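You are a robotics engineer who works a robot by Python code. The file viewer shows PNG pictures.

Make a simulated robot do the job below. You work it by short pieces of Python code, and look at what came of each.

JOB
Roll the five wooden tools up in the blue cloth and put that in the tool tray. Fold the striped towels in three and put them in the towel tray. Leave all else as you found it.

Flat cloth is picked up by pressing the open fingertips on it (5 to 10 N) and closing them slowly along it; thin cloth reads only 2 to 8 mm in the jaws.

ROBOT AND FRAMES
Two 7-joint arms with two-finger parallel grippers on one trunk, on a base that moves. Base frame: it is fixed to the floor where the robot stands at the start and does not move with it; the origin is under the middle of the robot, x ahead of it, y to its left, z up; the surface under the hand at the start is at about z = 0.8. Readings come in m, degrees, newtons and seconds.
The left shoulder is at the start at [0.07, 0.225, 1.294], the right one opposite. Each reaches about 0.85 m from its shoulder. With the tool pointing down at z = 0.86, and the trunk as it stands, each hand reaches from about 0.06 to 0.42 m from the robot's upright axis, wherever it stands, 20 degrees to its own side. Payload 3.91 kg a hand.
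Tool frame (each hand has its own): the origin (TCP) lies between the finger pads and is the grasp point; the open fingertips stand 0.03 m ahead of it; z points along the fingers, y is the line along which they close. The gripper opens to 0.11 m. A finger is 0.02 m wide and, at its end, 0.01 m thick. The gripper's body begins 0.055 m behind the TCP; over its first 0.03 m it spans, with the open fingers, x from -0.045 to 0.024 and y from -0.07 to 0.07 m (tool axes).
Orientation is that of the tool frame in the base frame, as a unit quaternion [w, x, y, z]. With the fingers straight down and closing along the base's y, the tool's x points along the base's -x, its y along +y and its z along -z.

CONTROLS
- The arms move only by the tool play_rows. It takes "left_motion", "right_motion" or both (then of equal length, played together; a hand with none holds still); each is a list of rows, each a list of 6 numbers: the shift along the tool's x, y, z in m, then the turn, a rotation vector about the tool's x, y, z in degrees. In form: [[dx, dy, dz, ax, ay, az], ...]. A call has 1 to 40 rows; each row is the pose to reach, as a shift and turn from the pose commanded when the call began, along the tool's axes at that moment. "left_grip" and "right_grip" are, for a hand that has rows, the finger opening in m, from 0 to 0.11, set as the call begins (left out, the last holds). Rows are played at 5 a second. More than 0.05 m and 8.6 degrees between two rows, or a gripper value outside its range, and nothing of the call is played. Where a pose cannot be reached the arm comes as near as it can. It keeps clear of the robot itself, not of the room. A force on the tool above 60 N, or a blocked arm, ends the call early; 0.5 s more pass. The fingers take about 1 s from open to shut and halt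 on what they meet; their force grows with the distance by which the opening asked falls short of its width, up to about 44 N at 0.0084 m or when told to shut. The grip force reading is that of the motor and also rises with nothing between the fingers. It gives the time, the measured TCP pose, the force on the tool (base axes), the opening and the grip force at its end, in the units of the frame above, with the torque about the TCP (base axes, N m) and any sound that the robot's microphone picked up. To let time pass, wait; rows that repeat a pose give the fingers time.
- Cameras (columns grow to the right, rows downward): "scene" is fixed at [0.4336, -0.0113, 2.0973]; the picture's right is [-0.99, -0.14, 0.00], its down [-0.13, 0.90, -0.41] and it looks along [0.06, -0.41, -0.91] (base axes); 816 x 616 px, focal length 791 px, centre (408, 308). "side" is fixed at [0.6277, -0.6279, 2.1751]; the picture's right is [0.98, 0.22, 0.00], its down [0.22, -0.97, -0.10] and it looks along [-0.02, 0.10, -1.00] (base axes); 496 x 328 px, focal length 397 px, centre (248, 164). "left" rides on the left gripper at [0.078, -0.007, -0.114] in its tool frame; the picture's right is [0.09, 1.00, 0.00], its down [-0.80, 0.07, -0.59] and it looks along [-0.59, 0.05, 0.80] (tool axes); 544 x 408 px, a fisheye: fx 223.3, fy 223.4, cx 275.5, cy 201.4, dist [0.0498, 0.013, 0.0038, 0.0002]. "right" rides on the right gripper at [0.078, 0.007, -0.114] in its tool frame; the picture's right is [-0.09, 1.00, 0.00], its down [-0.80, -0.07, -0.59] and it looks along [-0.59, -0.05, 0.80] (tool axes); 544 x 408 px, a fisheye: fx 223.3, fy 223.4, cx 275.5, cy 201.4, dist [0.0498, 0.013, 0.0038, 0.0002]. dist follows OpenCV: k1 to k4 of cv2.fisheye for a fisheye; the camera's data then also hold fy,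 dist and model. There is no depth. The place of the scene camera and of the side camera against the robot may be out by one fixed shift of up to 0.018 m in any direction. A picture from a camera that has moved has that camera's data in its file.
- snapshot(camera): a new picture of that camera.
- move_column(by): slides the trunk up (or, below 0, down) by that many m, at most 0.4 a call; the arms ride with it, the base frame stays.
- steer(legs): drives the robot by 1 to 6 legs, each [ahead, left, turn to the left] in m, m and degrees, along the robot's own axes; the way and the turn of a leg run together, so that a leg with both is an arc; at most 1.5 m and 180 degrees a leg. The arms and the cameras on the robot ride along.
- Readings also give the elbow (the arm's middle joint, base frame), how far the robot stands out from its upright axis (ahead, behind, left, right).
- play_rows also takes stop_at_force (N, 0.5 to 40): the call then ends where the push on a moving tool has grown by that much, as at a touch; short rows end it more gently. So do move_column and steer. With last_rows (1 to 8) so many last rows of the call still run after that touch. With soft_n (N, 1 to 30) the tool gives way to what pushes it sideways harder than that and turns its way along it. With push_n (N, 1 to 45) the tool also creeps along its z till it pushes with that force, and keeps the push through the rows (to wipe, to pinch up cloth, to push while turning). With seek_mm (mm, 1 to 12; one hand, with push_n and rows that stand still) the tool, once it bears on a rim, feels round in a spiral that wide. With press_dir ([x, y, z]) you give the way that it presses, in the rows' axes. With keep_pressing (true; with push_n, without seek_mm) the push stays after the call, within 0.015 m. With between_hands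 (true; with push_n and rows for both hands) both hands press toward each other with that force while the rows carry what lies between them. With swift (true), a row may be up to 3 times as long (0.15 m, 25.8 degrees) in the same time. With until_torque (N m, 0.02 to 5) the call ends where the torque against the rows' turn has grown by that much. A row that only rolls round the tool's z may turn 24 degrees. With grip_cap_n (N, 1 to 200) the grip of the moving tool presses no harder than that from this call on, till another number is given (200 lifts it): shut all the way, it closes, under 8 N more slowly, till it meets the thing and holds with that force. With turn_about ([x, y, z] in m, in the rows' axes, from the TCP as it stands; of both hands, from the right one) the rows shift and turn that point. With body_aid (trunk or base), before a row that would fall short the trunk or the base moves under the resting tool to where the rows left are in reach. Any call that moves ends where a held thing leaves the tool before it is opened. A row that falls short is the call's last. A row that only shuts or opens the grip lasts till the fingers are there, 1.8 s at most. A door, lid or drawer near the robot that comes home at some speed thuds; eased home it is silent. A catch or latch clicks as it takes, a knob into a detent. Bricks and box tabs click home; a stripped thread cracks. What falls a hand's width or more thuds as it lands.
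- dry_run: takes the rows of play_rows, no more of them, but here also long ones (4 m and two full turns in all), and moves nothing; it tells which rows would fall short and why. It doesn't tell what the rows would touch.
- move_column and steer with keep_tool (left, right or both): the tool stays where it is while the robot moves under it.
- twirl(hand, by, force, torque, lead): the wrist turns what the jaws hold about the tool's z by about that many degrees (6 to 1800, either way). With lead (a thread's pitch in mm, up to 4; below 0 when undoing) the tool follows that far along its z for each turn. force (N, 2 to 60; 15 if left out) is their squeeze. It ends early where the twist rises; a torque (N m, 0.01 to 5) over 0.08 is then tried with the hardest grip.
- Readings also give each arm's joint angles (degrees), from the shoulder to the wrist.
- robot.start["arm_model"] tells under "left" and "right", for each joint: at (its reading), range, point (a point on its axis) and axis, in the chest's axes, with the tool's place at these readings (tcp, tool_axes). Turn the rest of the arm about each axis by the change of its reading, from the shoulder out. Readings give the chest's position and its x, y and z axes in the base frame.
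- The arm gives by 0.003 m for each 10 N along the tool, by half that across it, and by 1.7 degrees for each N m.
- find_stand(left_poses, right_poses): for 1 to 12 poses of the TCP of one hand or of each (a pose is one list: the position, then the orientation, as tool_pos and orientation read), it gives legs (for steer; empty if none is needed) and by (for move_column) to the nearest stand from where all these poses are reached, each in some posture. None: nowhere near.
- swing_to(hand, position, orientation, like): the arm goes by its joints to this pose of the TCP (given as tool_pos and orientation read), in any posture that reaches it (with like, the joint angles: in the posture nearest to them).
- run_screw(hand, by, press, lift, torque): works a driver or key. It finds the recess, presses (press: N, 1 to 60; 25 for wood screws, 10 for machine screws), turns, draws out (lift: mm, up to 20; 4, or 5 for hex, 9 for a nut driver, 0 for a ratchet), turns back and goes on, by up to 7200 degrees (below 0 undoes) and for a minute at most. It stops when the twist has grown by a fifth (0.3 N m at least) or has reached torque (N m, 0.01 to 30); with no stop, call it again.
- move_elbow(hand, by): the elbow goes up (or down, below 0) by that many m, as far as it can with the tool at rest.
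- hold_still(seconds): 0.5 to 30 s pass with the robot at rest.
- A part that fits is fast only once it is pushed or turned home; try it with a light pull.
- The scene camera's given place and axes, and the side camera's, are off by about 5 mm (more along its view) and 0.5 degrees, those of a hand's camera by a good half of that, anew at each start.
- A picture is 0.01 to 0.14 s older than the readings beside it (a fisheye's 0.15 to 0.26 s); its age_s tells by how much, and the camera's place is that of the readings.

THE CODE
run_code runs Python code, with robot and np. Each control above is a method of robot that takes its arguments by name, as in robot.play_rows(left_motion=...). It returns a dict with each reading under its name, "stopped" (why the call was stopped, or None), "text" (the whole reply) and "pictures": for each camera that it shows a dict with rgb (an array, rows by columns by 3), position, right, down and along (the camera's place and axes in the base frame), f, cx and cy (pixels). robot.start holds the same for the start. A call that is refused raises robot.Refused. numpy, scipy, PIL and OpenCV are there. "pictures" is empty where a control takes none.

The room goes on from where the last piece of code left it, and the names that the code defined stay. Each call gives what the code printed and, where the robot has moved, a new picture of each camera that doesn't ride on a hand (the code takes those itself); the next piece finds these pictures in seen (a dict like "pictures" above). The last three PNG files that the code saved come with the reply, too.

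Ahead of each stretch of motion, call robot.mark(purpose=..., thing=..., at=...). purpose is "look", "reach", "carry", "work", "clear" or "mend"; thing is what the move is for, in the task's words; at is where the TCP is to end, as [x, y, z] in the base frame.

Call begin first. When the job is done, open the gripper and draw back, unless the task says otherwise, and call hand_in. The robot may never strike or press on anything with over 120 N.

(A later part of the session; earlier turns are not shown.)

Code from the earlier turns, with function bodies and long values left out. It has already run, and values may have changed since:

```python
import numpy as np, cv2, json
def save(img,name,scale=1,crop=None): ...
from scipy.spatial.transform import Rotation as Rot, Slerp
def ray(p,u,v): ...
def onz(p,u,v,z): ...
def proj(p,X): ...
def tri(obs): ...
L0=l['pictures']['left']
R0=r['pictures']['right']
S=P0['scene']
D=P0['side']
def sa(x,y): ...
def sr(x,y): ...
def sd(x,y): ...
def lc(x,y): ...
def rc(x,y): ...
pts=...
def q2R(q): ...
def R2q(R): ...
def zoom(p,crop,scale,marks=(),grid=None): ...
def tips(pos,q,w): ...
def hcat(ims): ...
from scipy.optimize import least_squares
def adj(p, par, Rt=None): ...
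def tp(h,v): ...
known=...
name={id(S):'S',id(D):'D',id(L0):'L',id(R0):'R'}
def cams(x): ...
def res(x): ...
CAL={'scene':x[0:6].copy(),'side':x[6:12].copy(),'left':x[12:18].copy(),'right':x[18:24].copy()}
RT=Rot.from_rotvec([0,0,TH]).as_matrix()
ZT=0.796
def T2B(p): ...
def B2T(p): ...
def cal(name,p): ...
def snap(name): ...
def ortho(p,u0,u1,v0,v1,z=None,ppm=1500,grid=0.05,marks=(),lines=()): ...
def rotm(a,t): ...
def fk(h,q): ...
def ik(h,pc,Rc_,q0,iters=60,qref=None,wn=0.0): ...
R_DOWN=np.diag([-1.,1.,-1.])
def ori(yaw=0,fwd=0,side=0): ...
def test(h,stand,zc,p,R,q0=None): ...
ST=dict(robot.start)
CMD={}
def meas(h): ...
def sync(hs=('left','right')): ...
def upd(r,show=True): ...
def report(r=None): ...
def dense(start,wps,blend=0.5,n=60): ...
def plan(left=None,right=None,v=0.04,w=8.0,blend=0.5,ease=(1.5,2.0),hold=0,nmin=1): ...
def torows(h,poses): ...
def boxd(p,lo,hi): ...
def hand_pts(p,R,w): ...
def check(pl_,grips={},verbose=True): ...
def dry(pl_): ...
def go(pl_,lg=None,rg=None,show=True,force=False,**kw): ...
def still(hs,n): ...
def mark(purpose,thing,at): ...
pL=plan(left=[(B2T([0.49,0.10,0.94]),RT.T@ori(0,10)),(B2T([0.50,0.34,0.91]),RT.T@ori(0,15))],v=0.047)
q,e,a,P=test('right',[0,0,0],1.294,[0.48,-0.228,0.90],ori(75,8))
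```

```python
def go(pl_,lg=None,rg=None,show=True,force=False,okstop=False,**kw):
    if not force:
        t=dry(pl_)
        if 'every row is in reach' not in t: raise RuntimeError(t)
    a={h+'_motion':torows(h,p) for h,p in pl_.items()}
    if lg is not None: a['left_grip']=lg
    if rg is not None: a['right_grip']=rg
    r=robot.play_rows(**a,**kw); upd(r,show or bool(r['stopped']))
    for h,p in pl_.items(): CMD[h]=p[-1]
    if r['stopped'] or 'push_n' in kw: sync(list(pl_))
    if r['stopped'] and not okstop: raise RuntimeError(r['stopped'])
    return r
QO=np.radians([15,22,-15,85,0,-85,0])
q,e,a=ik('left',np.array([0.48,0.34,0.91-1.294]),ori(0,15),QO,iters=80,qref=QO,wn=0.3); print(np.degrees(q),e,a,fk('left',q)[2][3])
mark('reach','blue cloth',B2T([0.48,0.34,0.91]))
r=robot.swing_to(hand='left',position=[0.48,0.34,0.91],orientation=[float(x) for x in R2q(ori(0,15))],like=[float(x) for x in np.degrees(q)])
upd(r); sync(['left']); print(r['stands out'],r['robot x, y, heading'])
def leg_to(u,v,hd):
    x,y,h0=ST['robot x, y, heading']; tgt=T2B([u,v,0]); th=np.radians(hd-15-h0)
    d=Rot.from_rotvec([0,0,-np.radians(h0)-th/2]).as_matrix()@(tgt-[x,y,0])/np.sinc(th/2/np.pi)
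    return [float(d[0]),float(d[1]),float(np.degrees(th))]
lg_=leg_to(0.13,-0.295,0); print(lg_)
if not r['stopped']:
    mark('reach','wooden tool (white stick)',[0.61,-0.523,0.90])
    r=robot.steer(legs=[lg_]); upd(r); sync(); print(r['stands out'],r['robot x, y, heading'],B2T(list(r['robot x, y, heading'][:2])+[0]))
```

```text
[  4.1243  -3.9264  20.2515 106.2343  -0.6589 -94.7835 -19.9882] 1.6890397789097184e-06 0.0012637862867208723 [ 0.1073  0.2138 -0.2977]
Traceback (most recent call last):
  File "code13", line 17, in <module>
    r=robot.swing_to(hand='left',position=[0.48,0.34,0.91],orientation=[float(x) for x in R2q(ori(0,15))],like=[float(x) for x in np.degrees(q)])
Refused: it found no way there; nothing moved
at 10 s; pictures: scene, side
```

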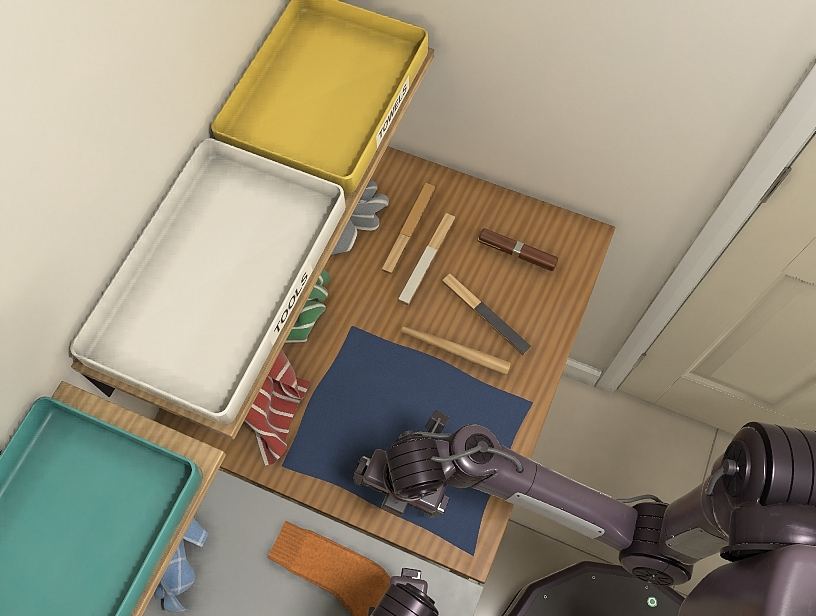

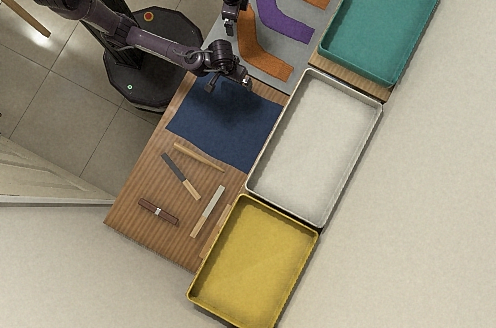

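```python
mark('reach','blue cloth',meas('left')[0])
r=robot.move_elbow(hand='left',by=0.04); upd(r); sync(['left']); print(r['left_elbow'])
pL=plan(left=[(B2T([0.49,0.10,0.94]),RT.T@ori(0,10)),(B2T([0.50,0.34,0.91]),RT.T@ori(0,15))],v=0.047)
check(pL); print(dry(pL))
```

```text
l p [0.4378 0.0768 0.9594] z [ 0.    0.01 -1.  ] y [-0.26  0.97  0.01] F [-2.9  2.   2.5] w 0.11 gf 0.1 q [  20   -7  -41   95   17 -115   26] elb [0.13 0.22 1.02]
r p [ 0.5229 -0.0966  0.8997] z [ 0.13  0.04 -0.99] y [-0.99  0.   -0.13] F [ 1.9 -0.2 -0.8] w 0.11 gf 0.1 q [   5   -8   12  104  -35 -102  -53] elb [ 0.16 -0.15  1.  ]
t 10.1 chest [0.004 0.    1.294]
   left hand out of reach, approached as far as the arm can : row 1
   stops so far : 1
[0.183, 0.175, 1.02]
 check left 10 rows {'shelf': 0.224, 'wall': 0.752, 'back': 0.46, 'body_z': 0.14, 'tip_z': 0.082, 'err': 0.0} q_end [  7.  -2.  17. 103.   8. -94. -25.]
every row is in reach
at 10 s; pictures: scene, side
```

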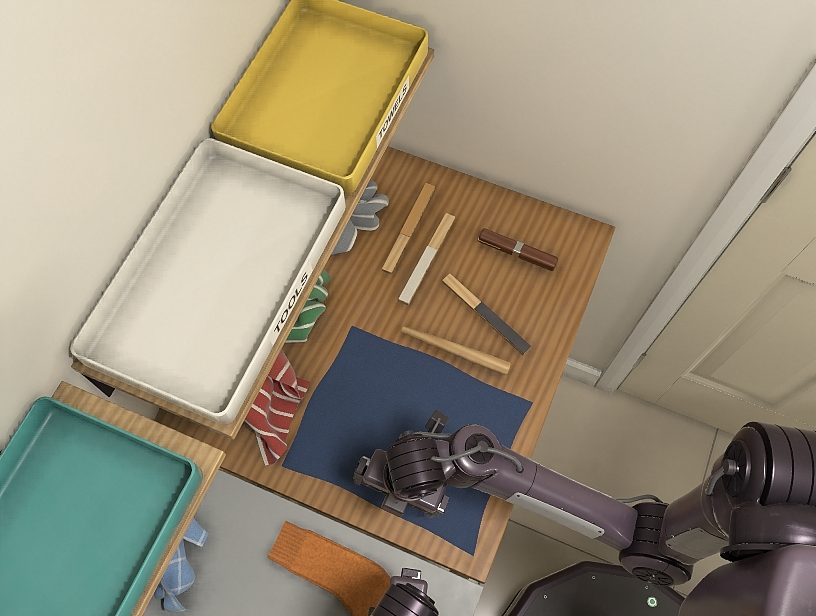

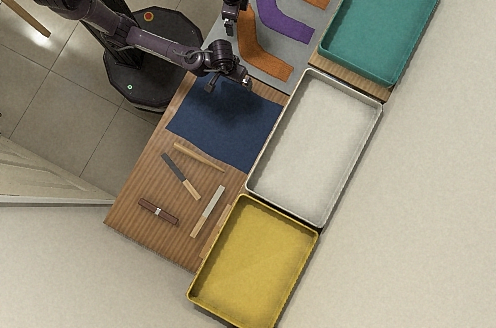

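```python
def trace(pl_,h):
    c=B2T(ST['chest position']); Ax=RT.T@np.array(ST['chest axes']).T
    q=np.radians(ST[h+'_joint angles'])
    for p,R in pl_[h]:
        q,e,a=ik(h,Ax.T@(p-c),Ax.T@R,q,iters=25); print('   ',np.degrees(q).round(0),fk(h,q)[2][3].round(3),round(e,4))
print(ST['left_joint angles']); trace(pL,'left')
p2=plan(left=[(B2T([0.54,-0.01,0.915]),RT.T@ori(0,3)),(B2T([0.55,0.34,0.90]),RT.T@ori(0,10))],v=0.04,blend=0.4)
trace(p2,'left'); check(p2); print(dry(p2))
print(ST['text'])
```

```text
[19.5, -7.1, -40.8, 95.0, 16.8, -115.3, 25.5]
    [  19.   -5.  -39.   96.   16. -114.   24.] [ 0.178  0.188 -0.276] 0.0
    [  16.   -1.  -35.  100.   16. -111.   20.] [ 0.167  0.21  -0.283] 0.0
    [  14.    2.  -30.  103.   15. -108.   15.] [ 0.154  0.228 -0.288] 0.0
    [  10.    4.  -23.  105.   14. -105.    9.] [ 0.139  0.239 -0.292] 0.0
    [   7.    4.  -16.  107.   14. -102.    3.] [ 0.125  0.244 -0.295] 0.0
    [   5.    3.   -9.  107.   13. -100.   -4.] [ 0.114  0.242 -0.297] 0.0
    [  4.   2.  -0. 107.  11. -98. -11.] [ 0.108  0.237 -0.298] 0.0
    [  4.  -0.   8. 106.  10. -96. -18.] [ 0.11   0.229 -0.298] 0.0
    [  6.  -2.  15. 104.   8. -95. -23.] [ 0.117  0.225 -0.296] 0.0
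    [  7.  -2.  17. 103.   8. -94. -25.] [ 0.121  0.223 -0.296] 0.0
    [  21.   -8.  -39.   91.   16. -113.   24.] [ 0.187  0.173 -0.27 ] 0.0
    [  23.   -9.  -35.   84.   16. -108.   21.] [ 0.197  0.168 -0.264] 0.0
    [  24.   -9.  -31.   80.   15. -104.   18.] [ 0.205  0.17  -0.261] 0.0
    [  23.   -7.  -27.   81.   13. -103.   14.] [ 0.201  0.183 -0.265] 0.0
    [  22.   -4.  -23.   84.   12. -102.   11.] [ 0.195  0.196 -0.27 ] 0.0
    [  20.   -2.  -18.   86.   11. -101.    7.] [ 0.186  0.208 -0.275] 0.0
    [  18.   -1.  -14.   89.   10. -101.    4.] [ 0.178  0.218 -0.279] 0.0
    [  17.    0.   -8.   90.    9. -100.   -0.] [ 0.172  0.225 -0.282] 0.0
    [ 16.   1.  -3.  91.   7. -99.  -5.] [ 0.168  0.231 -0.283] 0.0
    [ 16.   1.   3.  91.   6. -98.  -9.] [ 0.167  0.235 -0.284] 0.0
    [ 16.   2.   9.  90.   4. -97. -13.] [ 0.169  0.239 -0.283] 0.0
    [ 17.   2.  13.  88.   3. -96. -16.] [ 0.172  0.243 -0.281] 0.0
    [ 17.   2.  15.  88.   3. -95. -18.] [ 0.174  0.244 -0.28 ] 0.0002
 check left 13 rows {'shelf': 0.168, 'wall': 0.739, 'back': 0.394, 'body_z': 0.154, 'tip_z': 0.073, 'err': 0.0} q_end [ 17.   2.  15.  88.   3. -95. -18.]
every row is in reach
time_s: 10.1
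left_tool_pos: [0.4428, -0.0391, 0.9594]
left_orientation: [0.001, 0.0, 1.0, 0.003]
left_ft_force: [-2.3, 2.7, 2.5]
left_moment: [-0.36, -0.26, 0.02]
left_gripper_width: 0.11
left_finger_force: 0.1
left_joint angles: [19.5, -7.1, -40.8, 95.0, 16.8, -115.3, 25.5]
left_elbow: [0.183, 0.175, 1.02]
left hand out of reach, approached as far as the arm can: row 1
right_tool_pos: [0.4801, -0.2286, 0.8997]
right_orientation: [0.055, -0.608, 0.791, -0.042]
right_ft_force: [1.8, -0.7, -0.8]
right_moment: [0.05, 0.23, -0.1]
right_gripper_width: 0.11
right_finger_force: 0.1
right_joint angles: [4.9, -7.6, 12.2, 104.3, -35.4, -101.6, -52.9]
right_elbow: [0.115, -0.19, 0.999]
trunk travel left (down, up): [-0.789, 0.151]
robot x, y, heading: [0.0022, 0.0033, -0.3]
stands out: [0.55, 0.26, 0.28, 0.33]
chest position: [0.0043, -0.0011, 1.2941]
chest axes: [[1.0, 0.0, -0.0033], [0.0, 1.0, 0.0008], [0.0033, -0.0008, 1.0]]
stops so far: 1
at 10 s; pictures: scene, side
```

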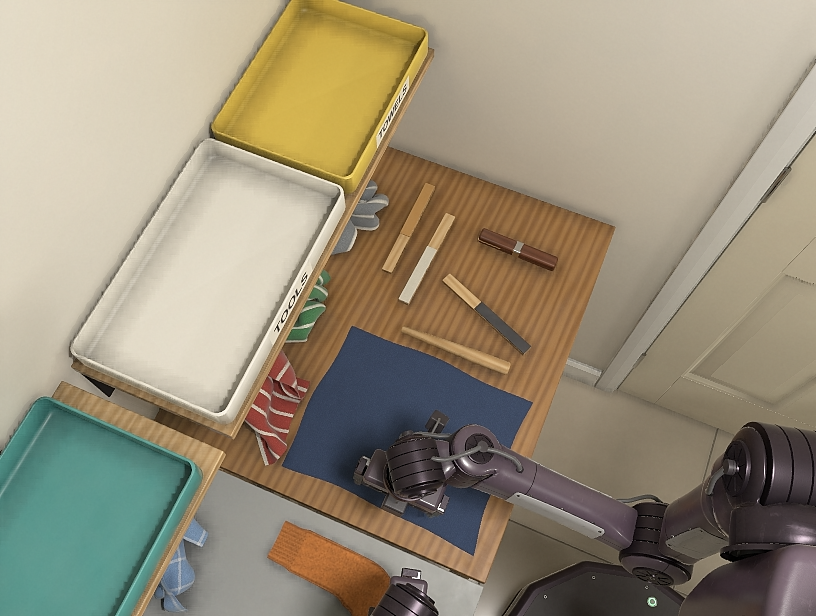

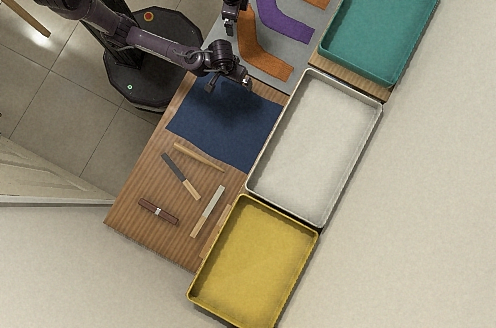

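```python
def fkT(h,q):
    c=B2T(ST['chest position']); Ax=RT.T@np.array(ST['chest axes']).T
    p,R,P,X=fk(h,np.radians(q)); return c+Ax@p,Ax@R
q0=np.array(ST['left_joint angles'])
w1=fkT('left',q0+[3,3,3,-10,0,22,-3]); print(T2B(w1[0]),w1[1][:,2])
p2=plan(left=[w1,(B2T([0.53,0.33,0.90]),RT.T@ori(0,12))],v=0.045,blend=0.4,ease=(1.0,2.0))
trace(p2,'left'); check(p2); print(dry(p2))
mark('reach','blue cloth',p2['left'][-1][0])
go(p2)
```

```text
[ 0.5343 -0.0095  0.9196] [ 0.2569  0.0704 -0.9639]
    [  21.   -6.  -40.   92.   16. -109.   25.] [ 0.187  0.182 -0.272] 0.0
    [  21.   -5.  -38.   88.   16. -100.   23.] [ 0.191  0.191 -0.271] 0.0
    [ 19.  -2. -34.  90.  15. -96.  20.] [ 0.182  0.207 -0.277] 0.0
    [ 16.   0. -28.  93.  14. -95.  16.] [ 0.169  0.22  -0.283] 0.0
    [ 14.   1. -22.  95.  12. -94.  11.] [ 0.155  0.227 -0.287] 0.0
    [ 11.   2. -14.  97.  10. -94.   5.] [ 0.144  0.231 -0.29 ] 0.0
    [ 10.   1.  -7.  98.   8. -95.  -0.] [ 0.138  0.231 -0.292] 0.0
    [ 10.   1.   0.  98.   6. -95.  -6.] [ 0.136  0.23  -0.293] 0.0
    [ 10.   0.   8.  97.   4. -95. -11.] [ 0.14   0.231 -0.292] 0.0
    [ 12.   0.  13.  95.   2. -95. -15.] [ 0.146  0.233 -0.29 ] 0.0
    [ 12.   0.  15.  94.   2. -95. -17.] [ 0.149  0.234 -0.289] 0.0
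 check left 11 rows {'shelf': 0.19, 'wall': 0.744, 'back': 0.409, 'body_z': 0.145, 'tip_z': 0.073, 'err': 0.0} q_end [ 12.   0.  15.  94.   2. -95. -17.]
left hand would fall short: row 10, 11 (row 10: the arm would meet the robot's body; short by 0.01 m and 0.0 degrees; another posture of the arm reaches the last pose; with body_aid the robot looks for a place from which the rows are in reach)
Traceback (most recent call last):
  File "code16", line 10, in <module>
    go(p2)
    ~~^^^^
  File "code13", line 5, in go
    if 'every row is in reach' not in t: raise RuntimeError(t)
                                         ^^^^^^^^^^^^^^^^^^^^^
RuntimeError: left hand would fall short: row 10, 11 (row 10: the arm would meet the robot's body; short by 0.01 m and 0.0 degrees; another posture of the arm reaches the last pose; with body_aid the robot looks for a place from which the rows are in reach)
at 10 s; pictures: scene, side
```

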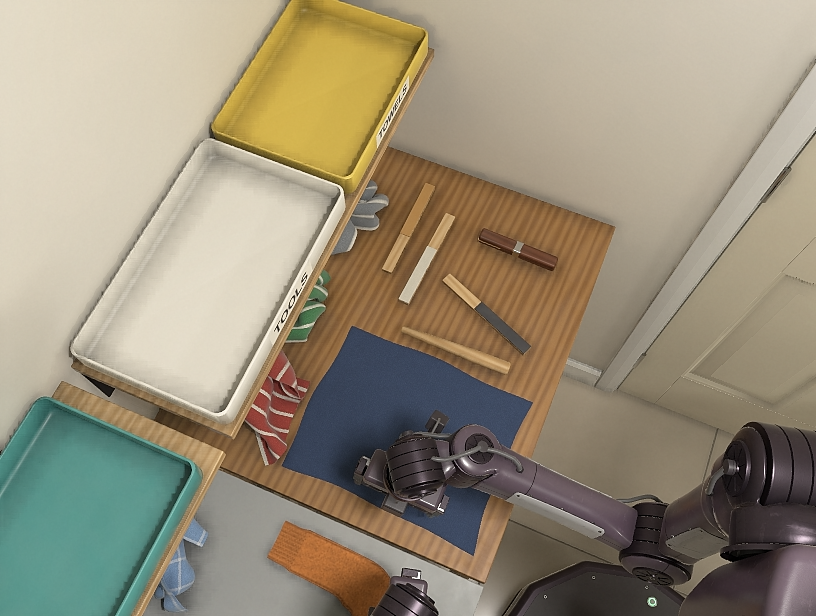

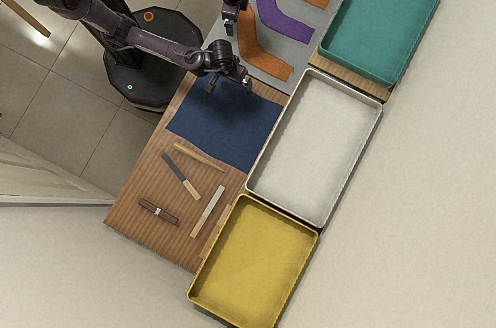

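```python
for x_,y_,f_,s_ in[(0.54,0.31,10,0),(0.55,0.32,12,0),(0.555,0.33,12,0),(0.56,0.33,12,-10),(0.55,0.28,10,0)]:
    p2=plan(left=[w1,(B2T([x_,y_,0.90]),RT.T@ori(0,f_,s_))],v=0.045,blend=0.4,ease=(1.0,2.0))
    t=dry(p2); print(x_,y_,f_,s_,t[:110])
    if 'every row' in t: break
if 'every row' in t:
    mark('reach','blue cloth',p2['left'][-1][0]); go(p2); print(ST['left_elbow'])
```

```text
0.54 0.31 10 0 left hand would fall short: row 9 (row 9: the arm would meet the robot's body; short by 0.009 m and 0.0 degree
0.55 0.32 12 0 every row is in reach
l p [0.4479 0.4521 0.8989] z [ 0.2   0.05 -0.98] y [-0.25  0.97 -0.  ] F [-1.5  1.1 -0.7] w 0.11 gf 0.1 q [ 15   0  14  91   1 -94 -15] elb [0.1  0.27 1.01]
r p [ 0.5221 -0.0952  0.9003] z [ 0.13  0.03 -0.99] y [-0.99  0.   -0.13] F [ 0.4  1.5 -0.4] w 0.11 gf 0.1 q [   5   -8   12  104  -35 -102  -53] elb [ 0.16 -0.15  1.  ]
t 13.1 chest [0.004 0.002 1.294]
   left joints allow a turn about the tool's z of : [220.0, -250.0]
   stops so far : 1
[0.165, 0.232, 1.009]
at 13 s; pictures: scene, side
```

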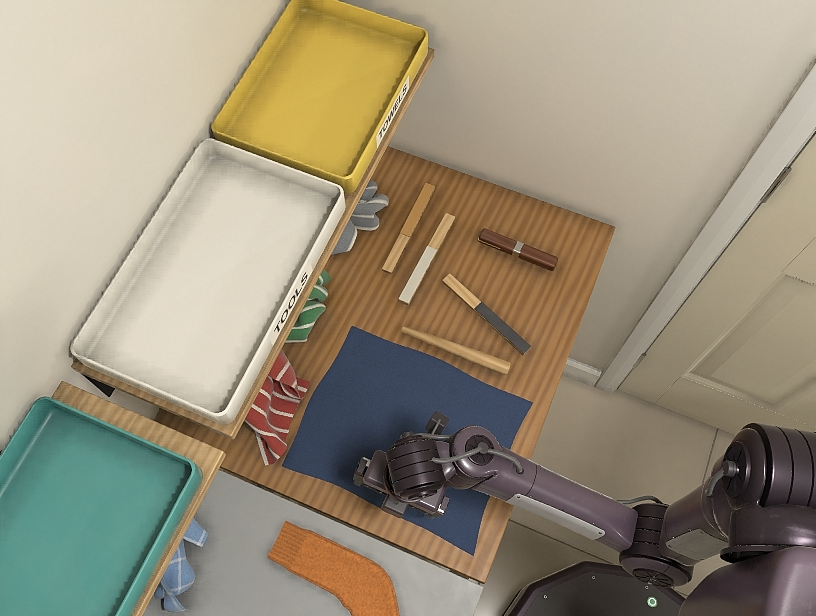

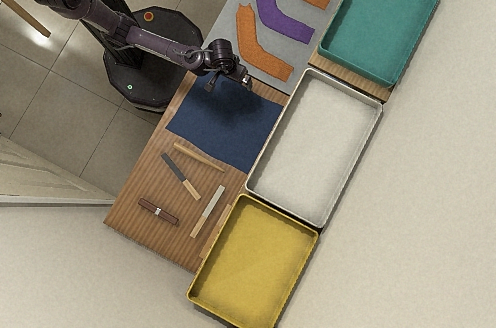

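```python
L1=snap('left'); R1=snap('right'); S1=snap('scene'); D1=snap('side')
save(L1['rgb'],'l.png',2)
def leg_to(u,v,hd):
    x,y,h0=ST['robot x, y, heading']; tgt=T2B([u,v,0]); th=np.radians(hd-15-h0)
    d=Rot.from_rotvec([0,0,-np.radians(h0)-th/2]).as_matrix()@(tgt-[x,y,0])/np.sinc(th/2/np.pi)
    return [float(d[0]),float(d[1]),float(np.degrees(th))]
lg_=leg_to(0.13,-0.295,0); print(lg_)
mark('reach','wooden tool (white stick)',[0.61,-0.523,0.90])
r=robot.steer(legs=[lg_]); upd(r); sync(); print(r['stands out'],r['robot x, y, heading'],B2T(list(r['robot x, y, heading'][:2])+[0]))
L2=snap('left'); R2=snap('right')
save(L2['rgb'],'l2.png',2); save(R2['rgb'],'r.png',2)
```

```text
[0.08969710959503732, -0.31362993897023883, -14.7]
l p [0.6758 0.0296 0.8994] z [ 0.21 -0.   -0.98] y [ 0.  1. -0.] F [0.  3.  0.3] w 0.11 gf 0.0 q [ 15   0  14  91   1 -94 -15] elb [ 0.29 -0.06  1.01]
r p [ 0.6077 -0.5184  0.9004] z [ 0.14  0.   -0.99] y [-0.96  0.26 -0.13] F [ 0.   0.7 -1.2] w 0.11 gf 0.1 q [   5   -8   12  104  -35 -102  -53] elb [ 0.24 -0.48  1.  ]
t 15.8 chest [ 0.132 -0.292  1.294]
   stops so far : 1
[0.58, 0.26, 0.39, 0.33] [0.048, -0.3165, -14.8] [ 0.1283 -0.2933  0.    ]
at 16 s; pictures: scene, side, l.png, l2.png, r.png
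```

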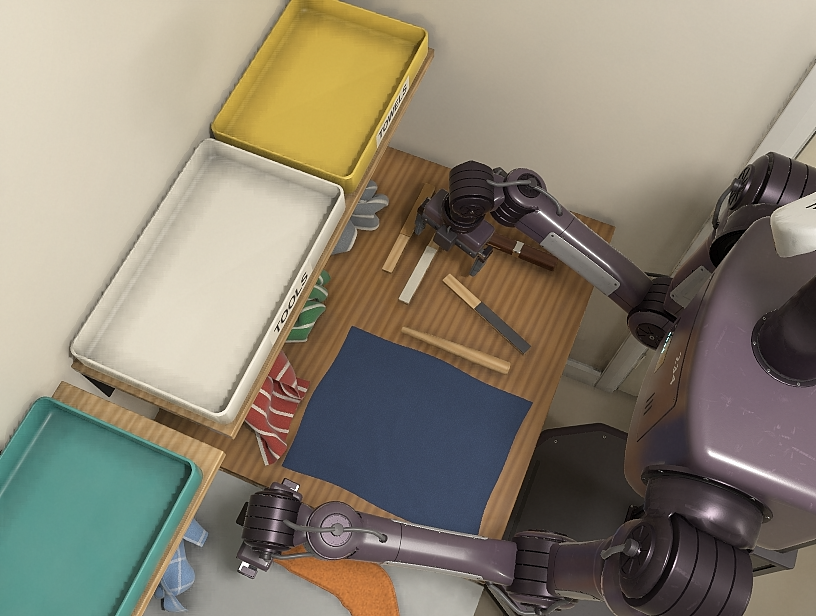

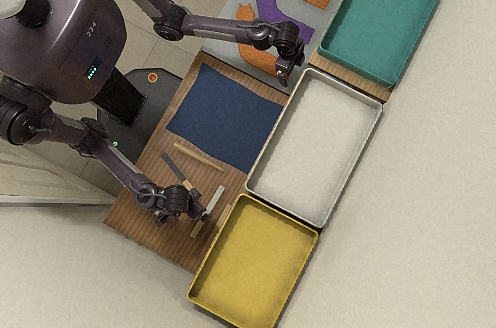

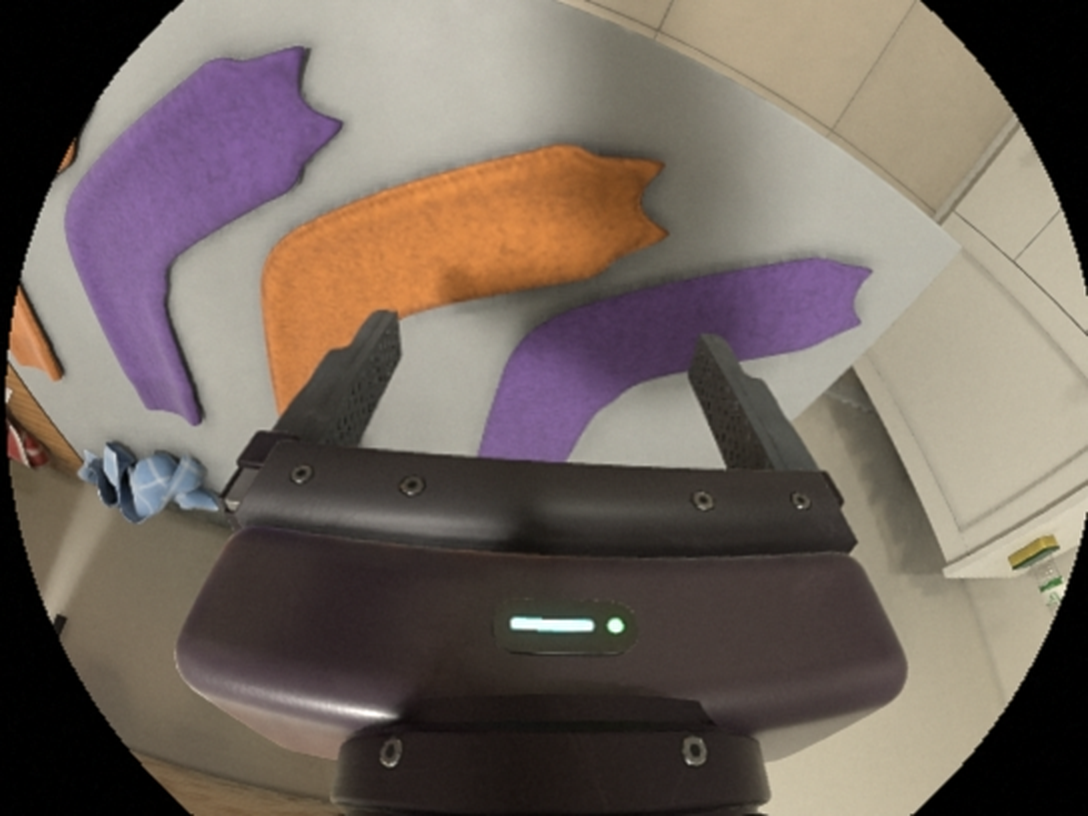

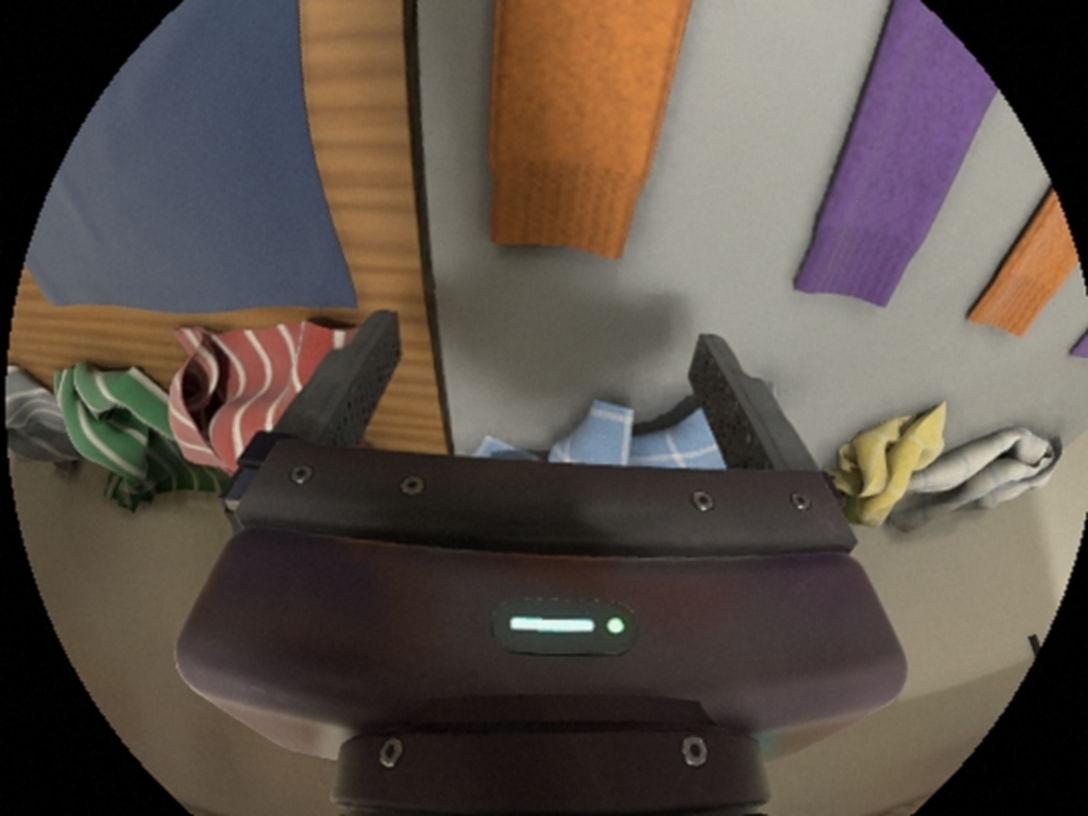

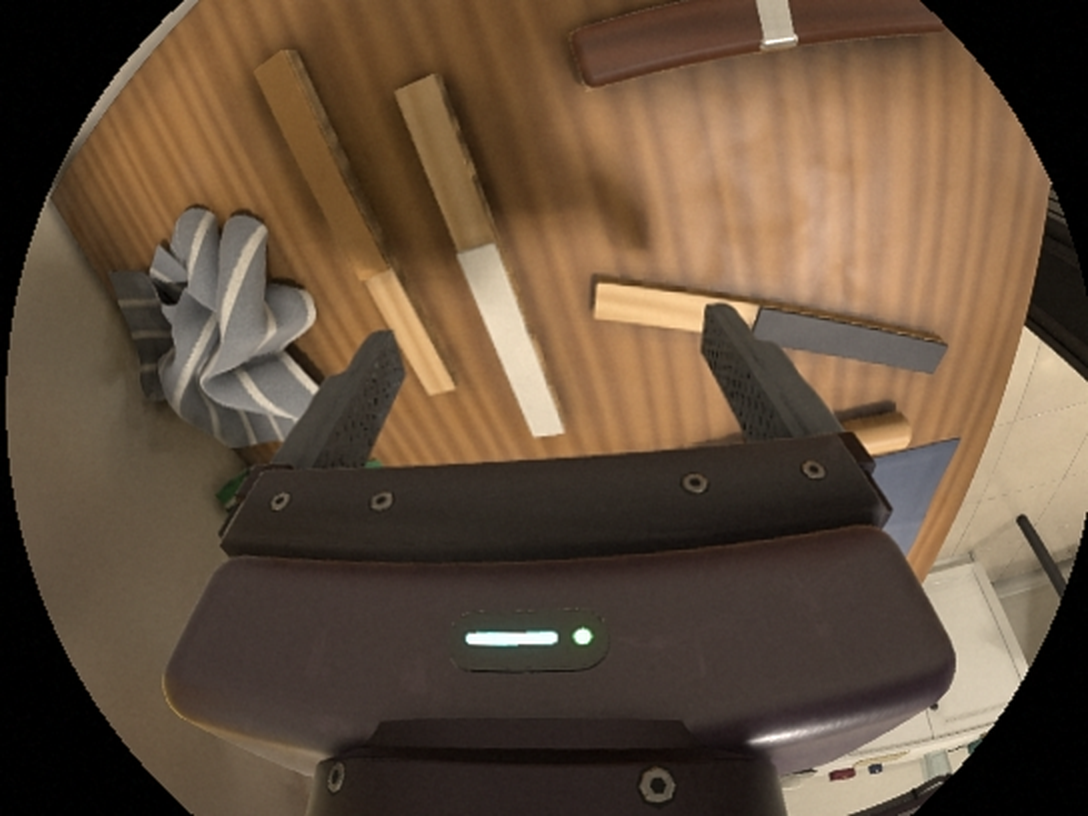

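```python
S2=snap('scene'); D2=snap('side')
ortho(R2,0.38,0.96,-0.74,-0.33,z=ZT+0.008,ppm=2200).save('r.png')
ortho(S1,0.38,0.96,-0.74,-0.33,z=ZT+0.008,ppm=2200).save('a.png')
def px2(p,x,y): return (p,(x+.5)/2-.5,(y+.5)/2-.5)
for n,a,b in[('white end',sa(551,515),px2(R2,547,434)),('white handle end',sa(692,255),px2(R2,415,83)),('black handle',sa(679,442),px2(R2,594,301)),('black end',sa(922,662),px2(R2,941,360)),('leather handle',sa(501,421),px2(R2,441,392))]:
    X,e=tri([(S1,a[1],a[2]),b]); print(n,B2T(X),e,B2T(onz(*b,ZT+0.008)),B2T(onz(S1,a[1],a[2],ZT+0.008)))
zoom(R2,(110,10,310,230),5).save('l.png')
```

```text
white end [ 0.655  -0.4223  0.8107] [array([-0.4, -0.3]), array([ 0.8, -0.2])] [ 0.659  -0.4167  0.804 ] [ 0.6553 -0.4247  0.804 ]
white handle end [ 0.643  -0.6203  0.8097] [array([0.1, 0.2]), array([-0.4, -0. ])] [ 0.6449 -0.6212  0.804 ] [ 0.6443 -0.6237  0.804 ]
black handle [ 0.6031 -0.4976  0.8085] [array([-0.4, -0.2]), array([ 0.7, -0.2])] [ 0.6047 -0.4955  0.804 ] [ 0.603  -0.4996  0.804 ]
black end [ 0.4195 -0.4202  0.8113] [array([ 0.2, -0. ]), array([-0.3,  0.2])] [ 0.4136 -0.4142  0.804 ] [ 0.4198 -0.423   0.804 ]
leather handle [ 0.7067 -0.4678  0.8101] [array([-0., -0.]), array([ 0.1, -0. ])] [ 0.7112 -0.4642  0.804 ] [ 0.7079 -0.4704  0.804 ]
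at 16 s; pictures: r.png, a.png, l.png
```

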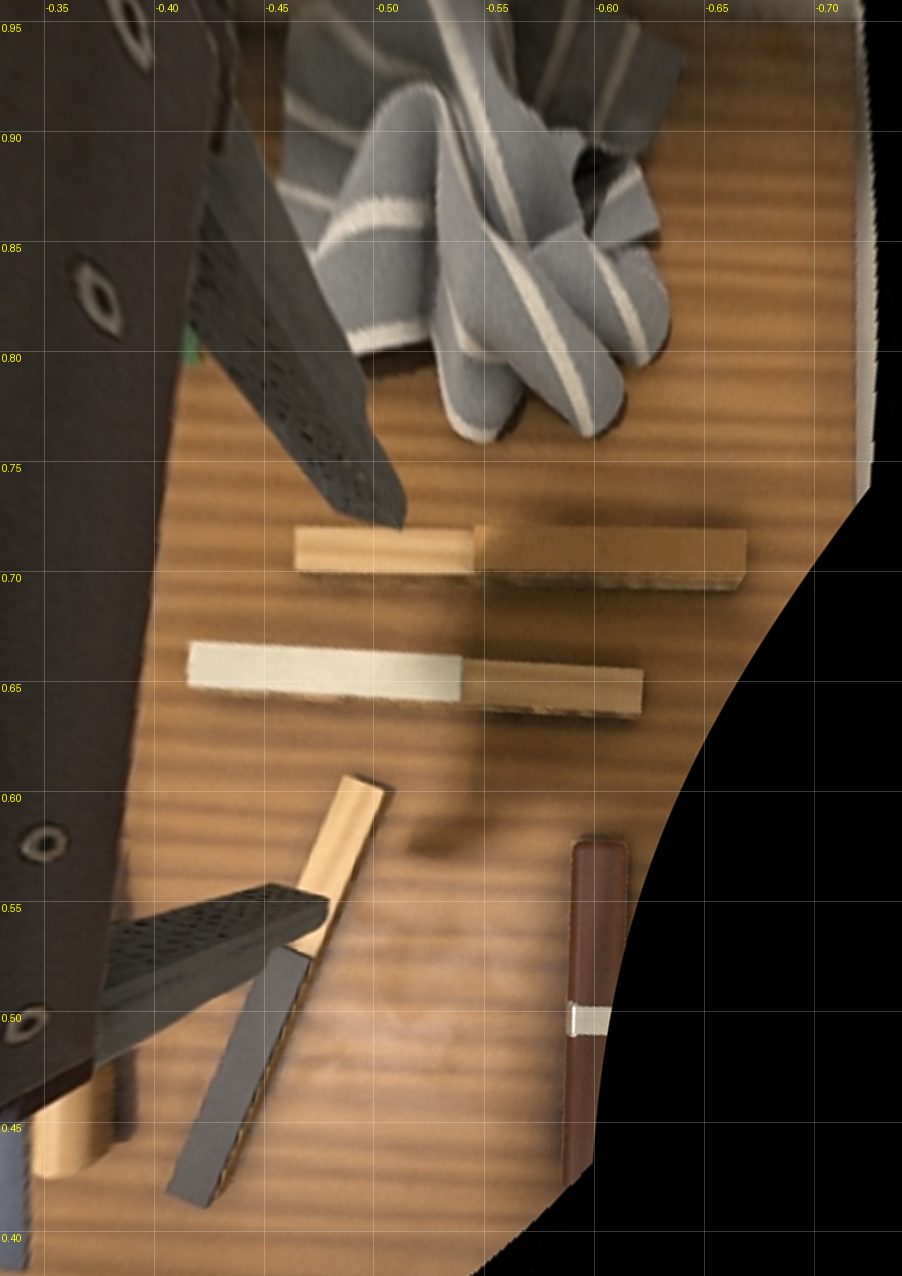

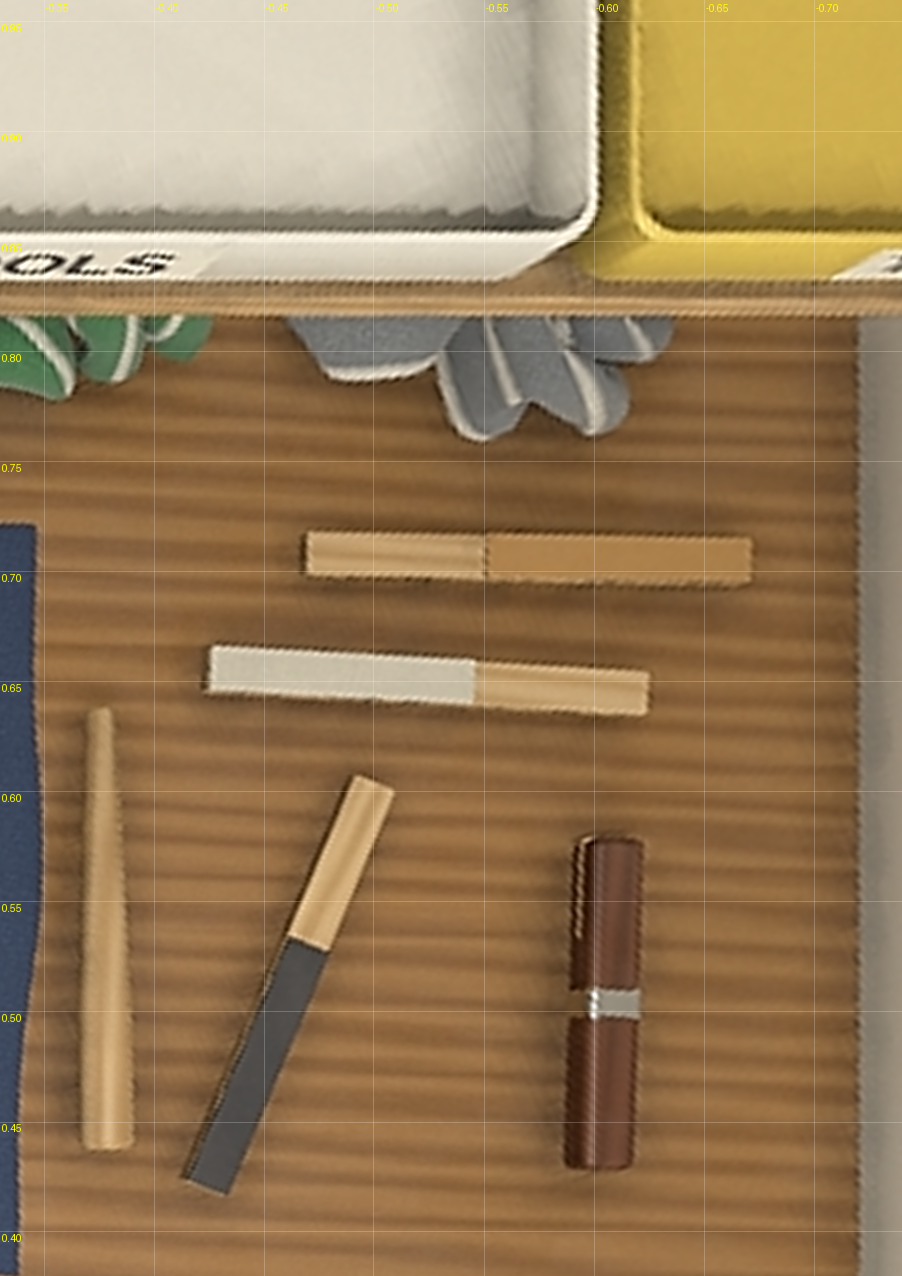

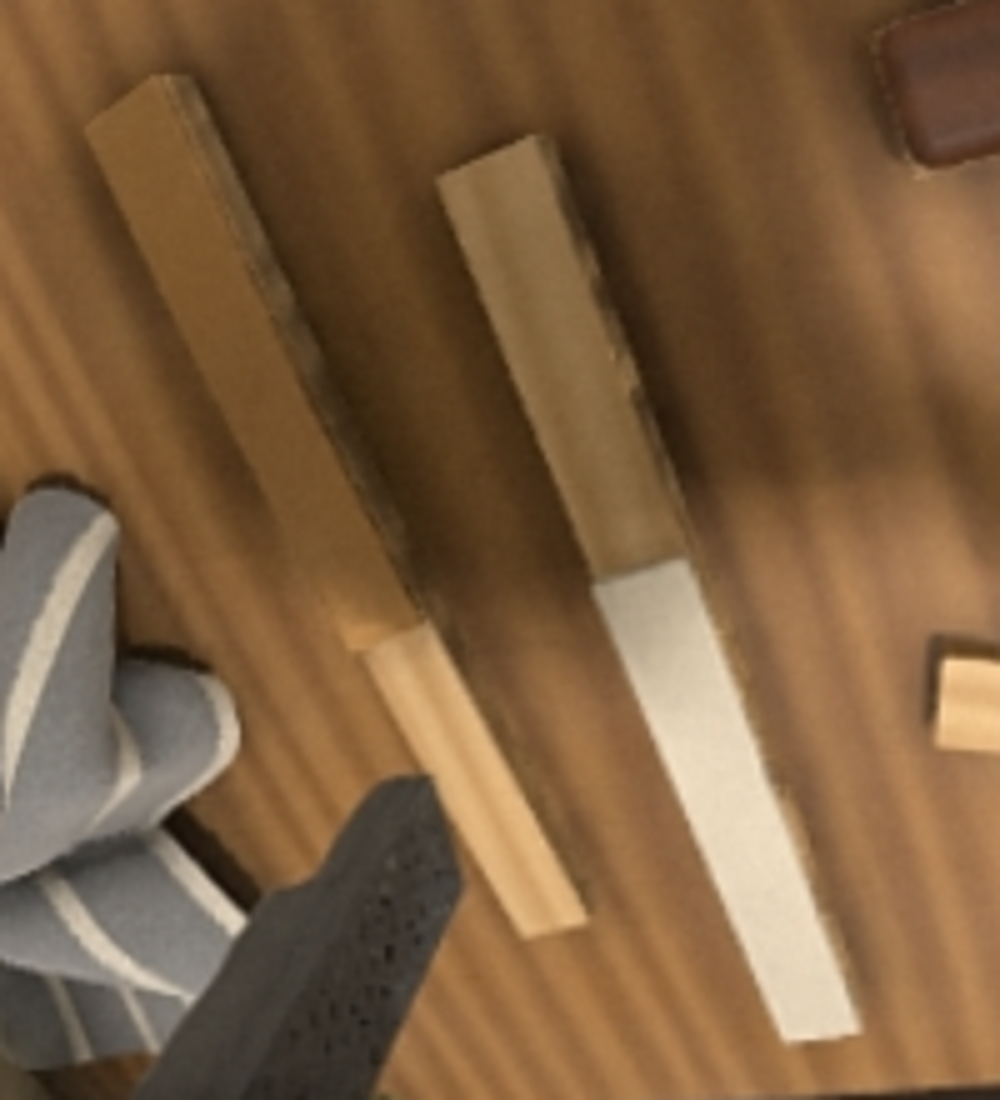

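```python
gp=np.array([0.649,-0.5213,0.846]); Rg=ori(86.5)
p=plan(right=[(gp+[0,0,0.022],Rg),(gp,Rg)],v=0.03,nmin=6); check(p,{'right':0.045})
mark('reach','wooden tool (white stick)',[0.649,-0.5213,0.831])
go(p,rg=0.045)
R3=snap('right'); save(R3['rgb'],'r.png',2)
p=plan(right=[(gp+[0,0,-0.022],Rg)],v=0.003,ease=(0.5,0.5))
r=go(p,stop_at_force=5,okstop=True)
```

```text
check right 6 rows {'shelf': 0.035, 'wall': 0.108, 'back': 0.236, 'body_z': 0.105, 'tip_z': 0.02, 'err': 0.0} q_end [ 16.  -2.  11.  81. -37. -98. -60.]
l p [0.6755 0.0297 0.8993] z [ 0.21 -0.   -0.98] y [ 0.  1. -0.] F [ 0.4  2.9 -0.1] w 0.11 gf 0.0 q [ 15   0  14  92   1 -94 -15] elb [ 0.29 -0.06  1.01]
r p [ 0.6493 -0.5213  0.8462] z [-0.  0. -1.] y [-1.    0.06  0.  ] F [ 1.  -1.1  0.3] w 0.0449 gf 0.0 q [ 16  -3  11  82 -37 -99 -60] elb [ 0.3  -0.51  1.01]
t 17.3 chest [ 0.132 -0.292  1.294]
   right joints allow a turn about the tool's z of : [50.0, -150.0]
   stops so far : 1
STOPPED: stopped in row 8 (right hand): the force on the tool changed by as much as was asked; the commanded pose now lies on the row's line, as far along as the tool got
l p [0.6758 0.0298 0.8993] z [ 0.21 -0.   -0.98] y [ 0.  1. -0.] F [-0.5  2.9  0.1] w 0.11 gf 0.1 q [ 15   0  14  91   1 -94 -15] elb [ 0.29 -0.06  1.01]
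r p [ 0.649  -0.5213  0.8303] z [-0.  0. -1.] y [-1.    0.06  0.  ] F [ 0.  -0.1  0.3] w 0.0449 gf 0.2 q [ 15  -1   9  80 -36 -96 -59] elb [ 0.3  -0.51  1.01]
t 19.5 chest [ 0.132 -0.292  1.294]
   right joints allow a turn about the tool's z of : [60.0, -150.0]
   stops so far : 1
   stopped in row 8 (right hand) : the force on the tool changed by as much as was asked; the commanded pose now lies on the row's line, as far along as the tool got
at 19 s; pictures: scene, side, r.png
```

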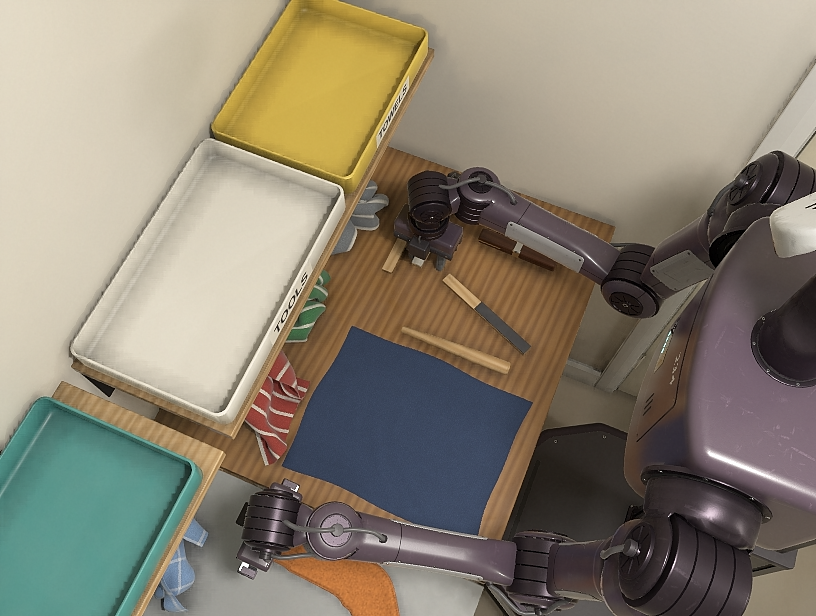

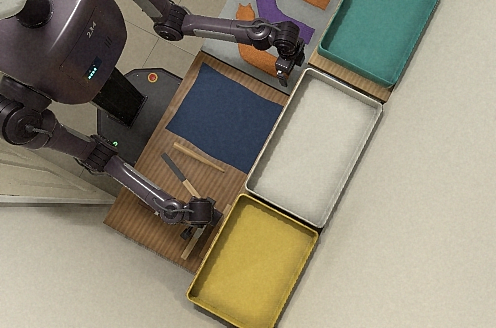

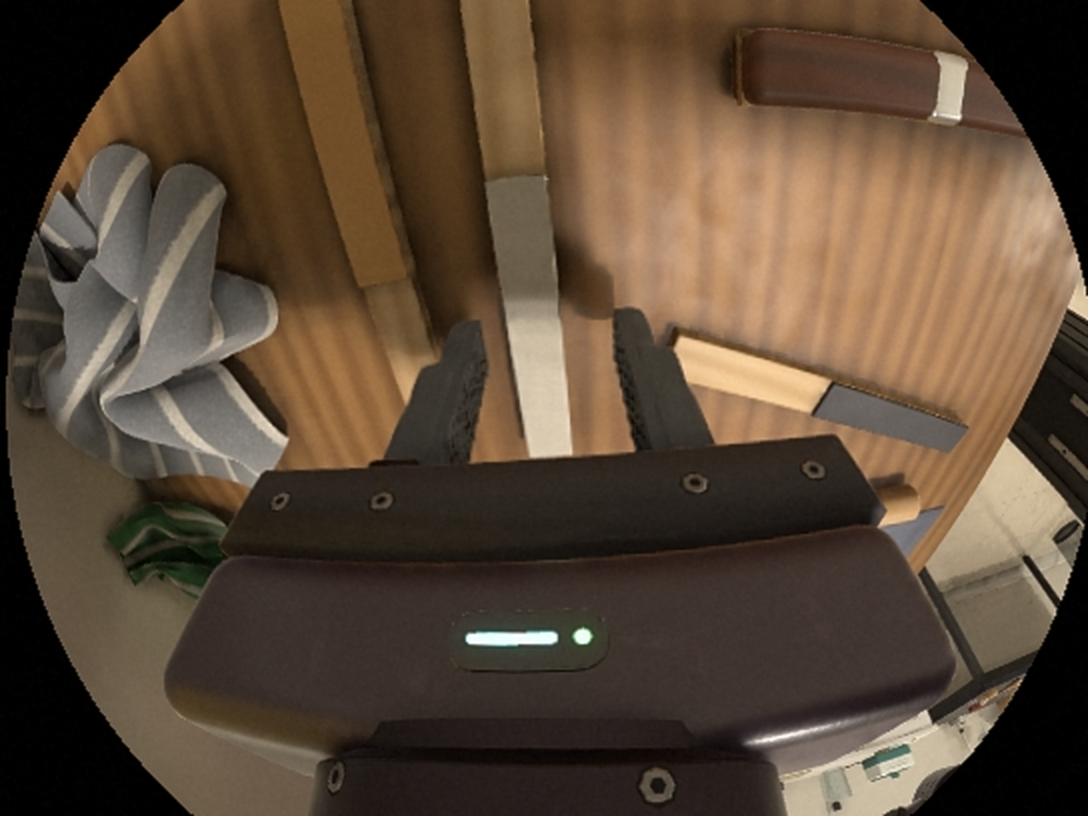

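```python
ZT=0.800
def raw(name): 
    p=robot.snapshot(camera=name)['pictures'][name]; return p
R4raw=raw('right'); R4=cal('right',R4raw)
def uncal(name,p):
    # approximate inverse of cal
    q=dict(p); old=CAL[name].copy(); CAL[name]=-old; q=cal(name,p); CAL[name]=old; return q
R2r=uncal('right',R2); R3r=uncal('right',R3); L2r=uncal('left',L2)
def h2(x,y): return ((x+.5)/2-.5,(y+.5)/2-.5)
def s3(x,y): return sa(x,y)[1:]
def d4(x,y): return sd(x,y)[1:]
def s2(x,y): return sr(x,y)[1:]
PIC={'S':('scene',S),'D':('side',D),'L0':('left',L0),'R0':('right',R0),'R2':('right',R2r),'R3':('right',R3r),'L2':('left',L2r)}
OBS={k:[({'S':'S','D':'D','L':'L0','R':'R0'}[name[id(p)]],(u,v)) for p,u,v in o] for k,o in pts.items()} if isinstance(name,dict) else None
OBS['stick2 a'].append(('R2',h2(547,434))); OBS['stick2 b'].append(('R2',h2(415,83)))
OBS['stick3 b']+=[('R2',h2(594,301)),('R3',h2(676,342))]; OBS['black end']+=[('R2',h2(941,360)),('R3',h2(959,440))]
OBS['leather a']=[('S',s3(501,421)),('R2',h2(441,392))]
OBS['white junction']=[('S',s3(635,354)),('R2',h2(476,250)),('R3',h2(516,179))]
OBS['black junction']=[('S',s3(773,527)),('R2',h2(757,320)),('R3',h2(823,399))]
OBS['cloth near-right']+=[('R2',h2(960,438)),('R3',h2(944,508))]
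OBS['cloth far-left']=[('S',s3(187,1006)),('L2',h2(358,307))]
OBS['sock'].append(('L2',h2(492,243))); OBS['sock b'].append(('L2',h2(621,259)))
OBS['cloth far-right'].append(('L2',h2(53,305)))
ONT={'cloth near-left':0.002,'cloth near-right':0.002,'table near-left':0,'table near-right':0,'cloth far-right':0.002,'cloth far-left':0.002}
keys=list(OBS); names=['scene','side','left','right']
def camset(x):
    old={k:v.copy() for k,v in CAL.items()}
    for i,n in enumerate(names): CAL[n]=x[6*i:6*i+6]
    C={k:cal(n,p) for k,(n,p) in PIC.items()}; CAL.update(old); return C
kn=[({'S':'S','D':'D','L':'L0','R':'R0'}[c],X,uv) for c,X,uv in known]
def res(x):
    C=camset(x); r=[]
    r+=list(x[0:3]/0.011)+list(x[3:6]/0.006)+list(x[6:9]/0.011)+list(x[9:12]/0.006)
    r+=list(x[12:15]/0.003)+list(x[15:18]/0.005)+list(x[18:21]/0.003)+list(x[21:24]/0.005)
    for c,X,uv in kn: r+=list((proj(C[c],X)-uv)/1.2)
    for i,k in enumerate(keys):
        X=x[24+3*i:27+3*i]
        for c,uv in OBS[k]: r+=list((proj(C[c],X)-uv)/0.6)
        if k in ONT: r.append((X[2]-ZT-ONT[k])/0.001)
    zs=[x[26+3*i] for i,k in enumerate(keys) if k.startswith('white tray')]
    r+=list((np.array(zs)-np.mean(zs))/0.002)
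    return np.array(r)
xc=np.concatenate([CAL[n] for n in names]); C=camset(xc)
x0=np.concatenate([xc]+[tri([(C[c],*uv) for c,uv in OBS[k]])[0] for k in keys])
sol=least_squares(res,x0,loss='soft_l1',x_scale=0.01); x=sol.x
print(x[:24].reshape(4,6),np.abs(sol.fun).max(),np.sqrt((sol.fun**2).mean()))
for i,k in enumerate(keys): print(k,B2T(x[24+3*i:27+3*i]))
for i,n in enumerate(names): CAL[n]=x[6*i:6*i+6].copy()
R4=cal('right',R4raw); p_,R_=meas('right')
ortho(R4,0.55,0.76,-0.68,-0.42,z=ZT+0.010,ppm=3500,grid=0.02,marks=[p_]).save('r.png')
```

```text
[[-0.0018  0.0034  0.0016  0.0093  0.0004 -0.0021]
 [-0.0054  0.001  -0.0075  0.0073  0.0016  0.003 ]
 [ 0.0004  0.0006  0.0008  0.0021  0.0007  0.0034]
 [-0.0046 -0.0017  0.0033 -0.0054 -0.0018 -0.004 ]] 57.361861550882296 4.265559183172776
cloth near-left [ 0.3806 -0.0671  0.8019]
cloth near-right [ 0.3786 -0.3387  0.8019]
table near-left [ 0.35   -0.0363  0.7995]
table near-right [ 0.3491 -0.7207  0.8   ]
black end [ 0.4181 -0.4214  0.8101]
white tray FL top [ 0.7312 -0.0522  1.1578]
white tray FR top [ 0.7351 -0.4058  1.1604]
white tray BR top [ 0.9499 -0.4034  1.1582]
white tray BL top [ 0.9485 -0.0498  1.1583]
yel FL [ 0.7314 -0.4258  1.1576]
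yel FR [ 0.7338 -0.708   1.1654]
yel BL [ 0.9477 -0.4206  1.1637]
shelf2 corner [ 0.7234 -0.0196  1.1135]
sock [0.6749 0.002  0.8107]
cloth far-right [ 0.7198 -0.3472  0.802 ]
stick2 a [ 0.6536 -0.423   0.8127]
stick2 b [ 0.6422 -0.6205  0.811 ]
stick3 b [ 0.6012 -0.5013  0.8037]
band [ 0.5001 -0.5998  0.824 ]
sock b [0.6776 0.0615 0.8108]
leather a [ 0.7054 -0.4682  0.8117]
white junction [ 0.6556 -0.5669  0.7589]
black junction [ 0.5279 -0.4675  0.8083]
cloth far-left [ 0.7225 -0.0762  0.8018]
at 19 s; pictures: r.png
```

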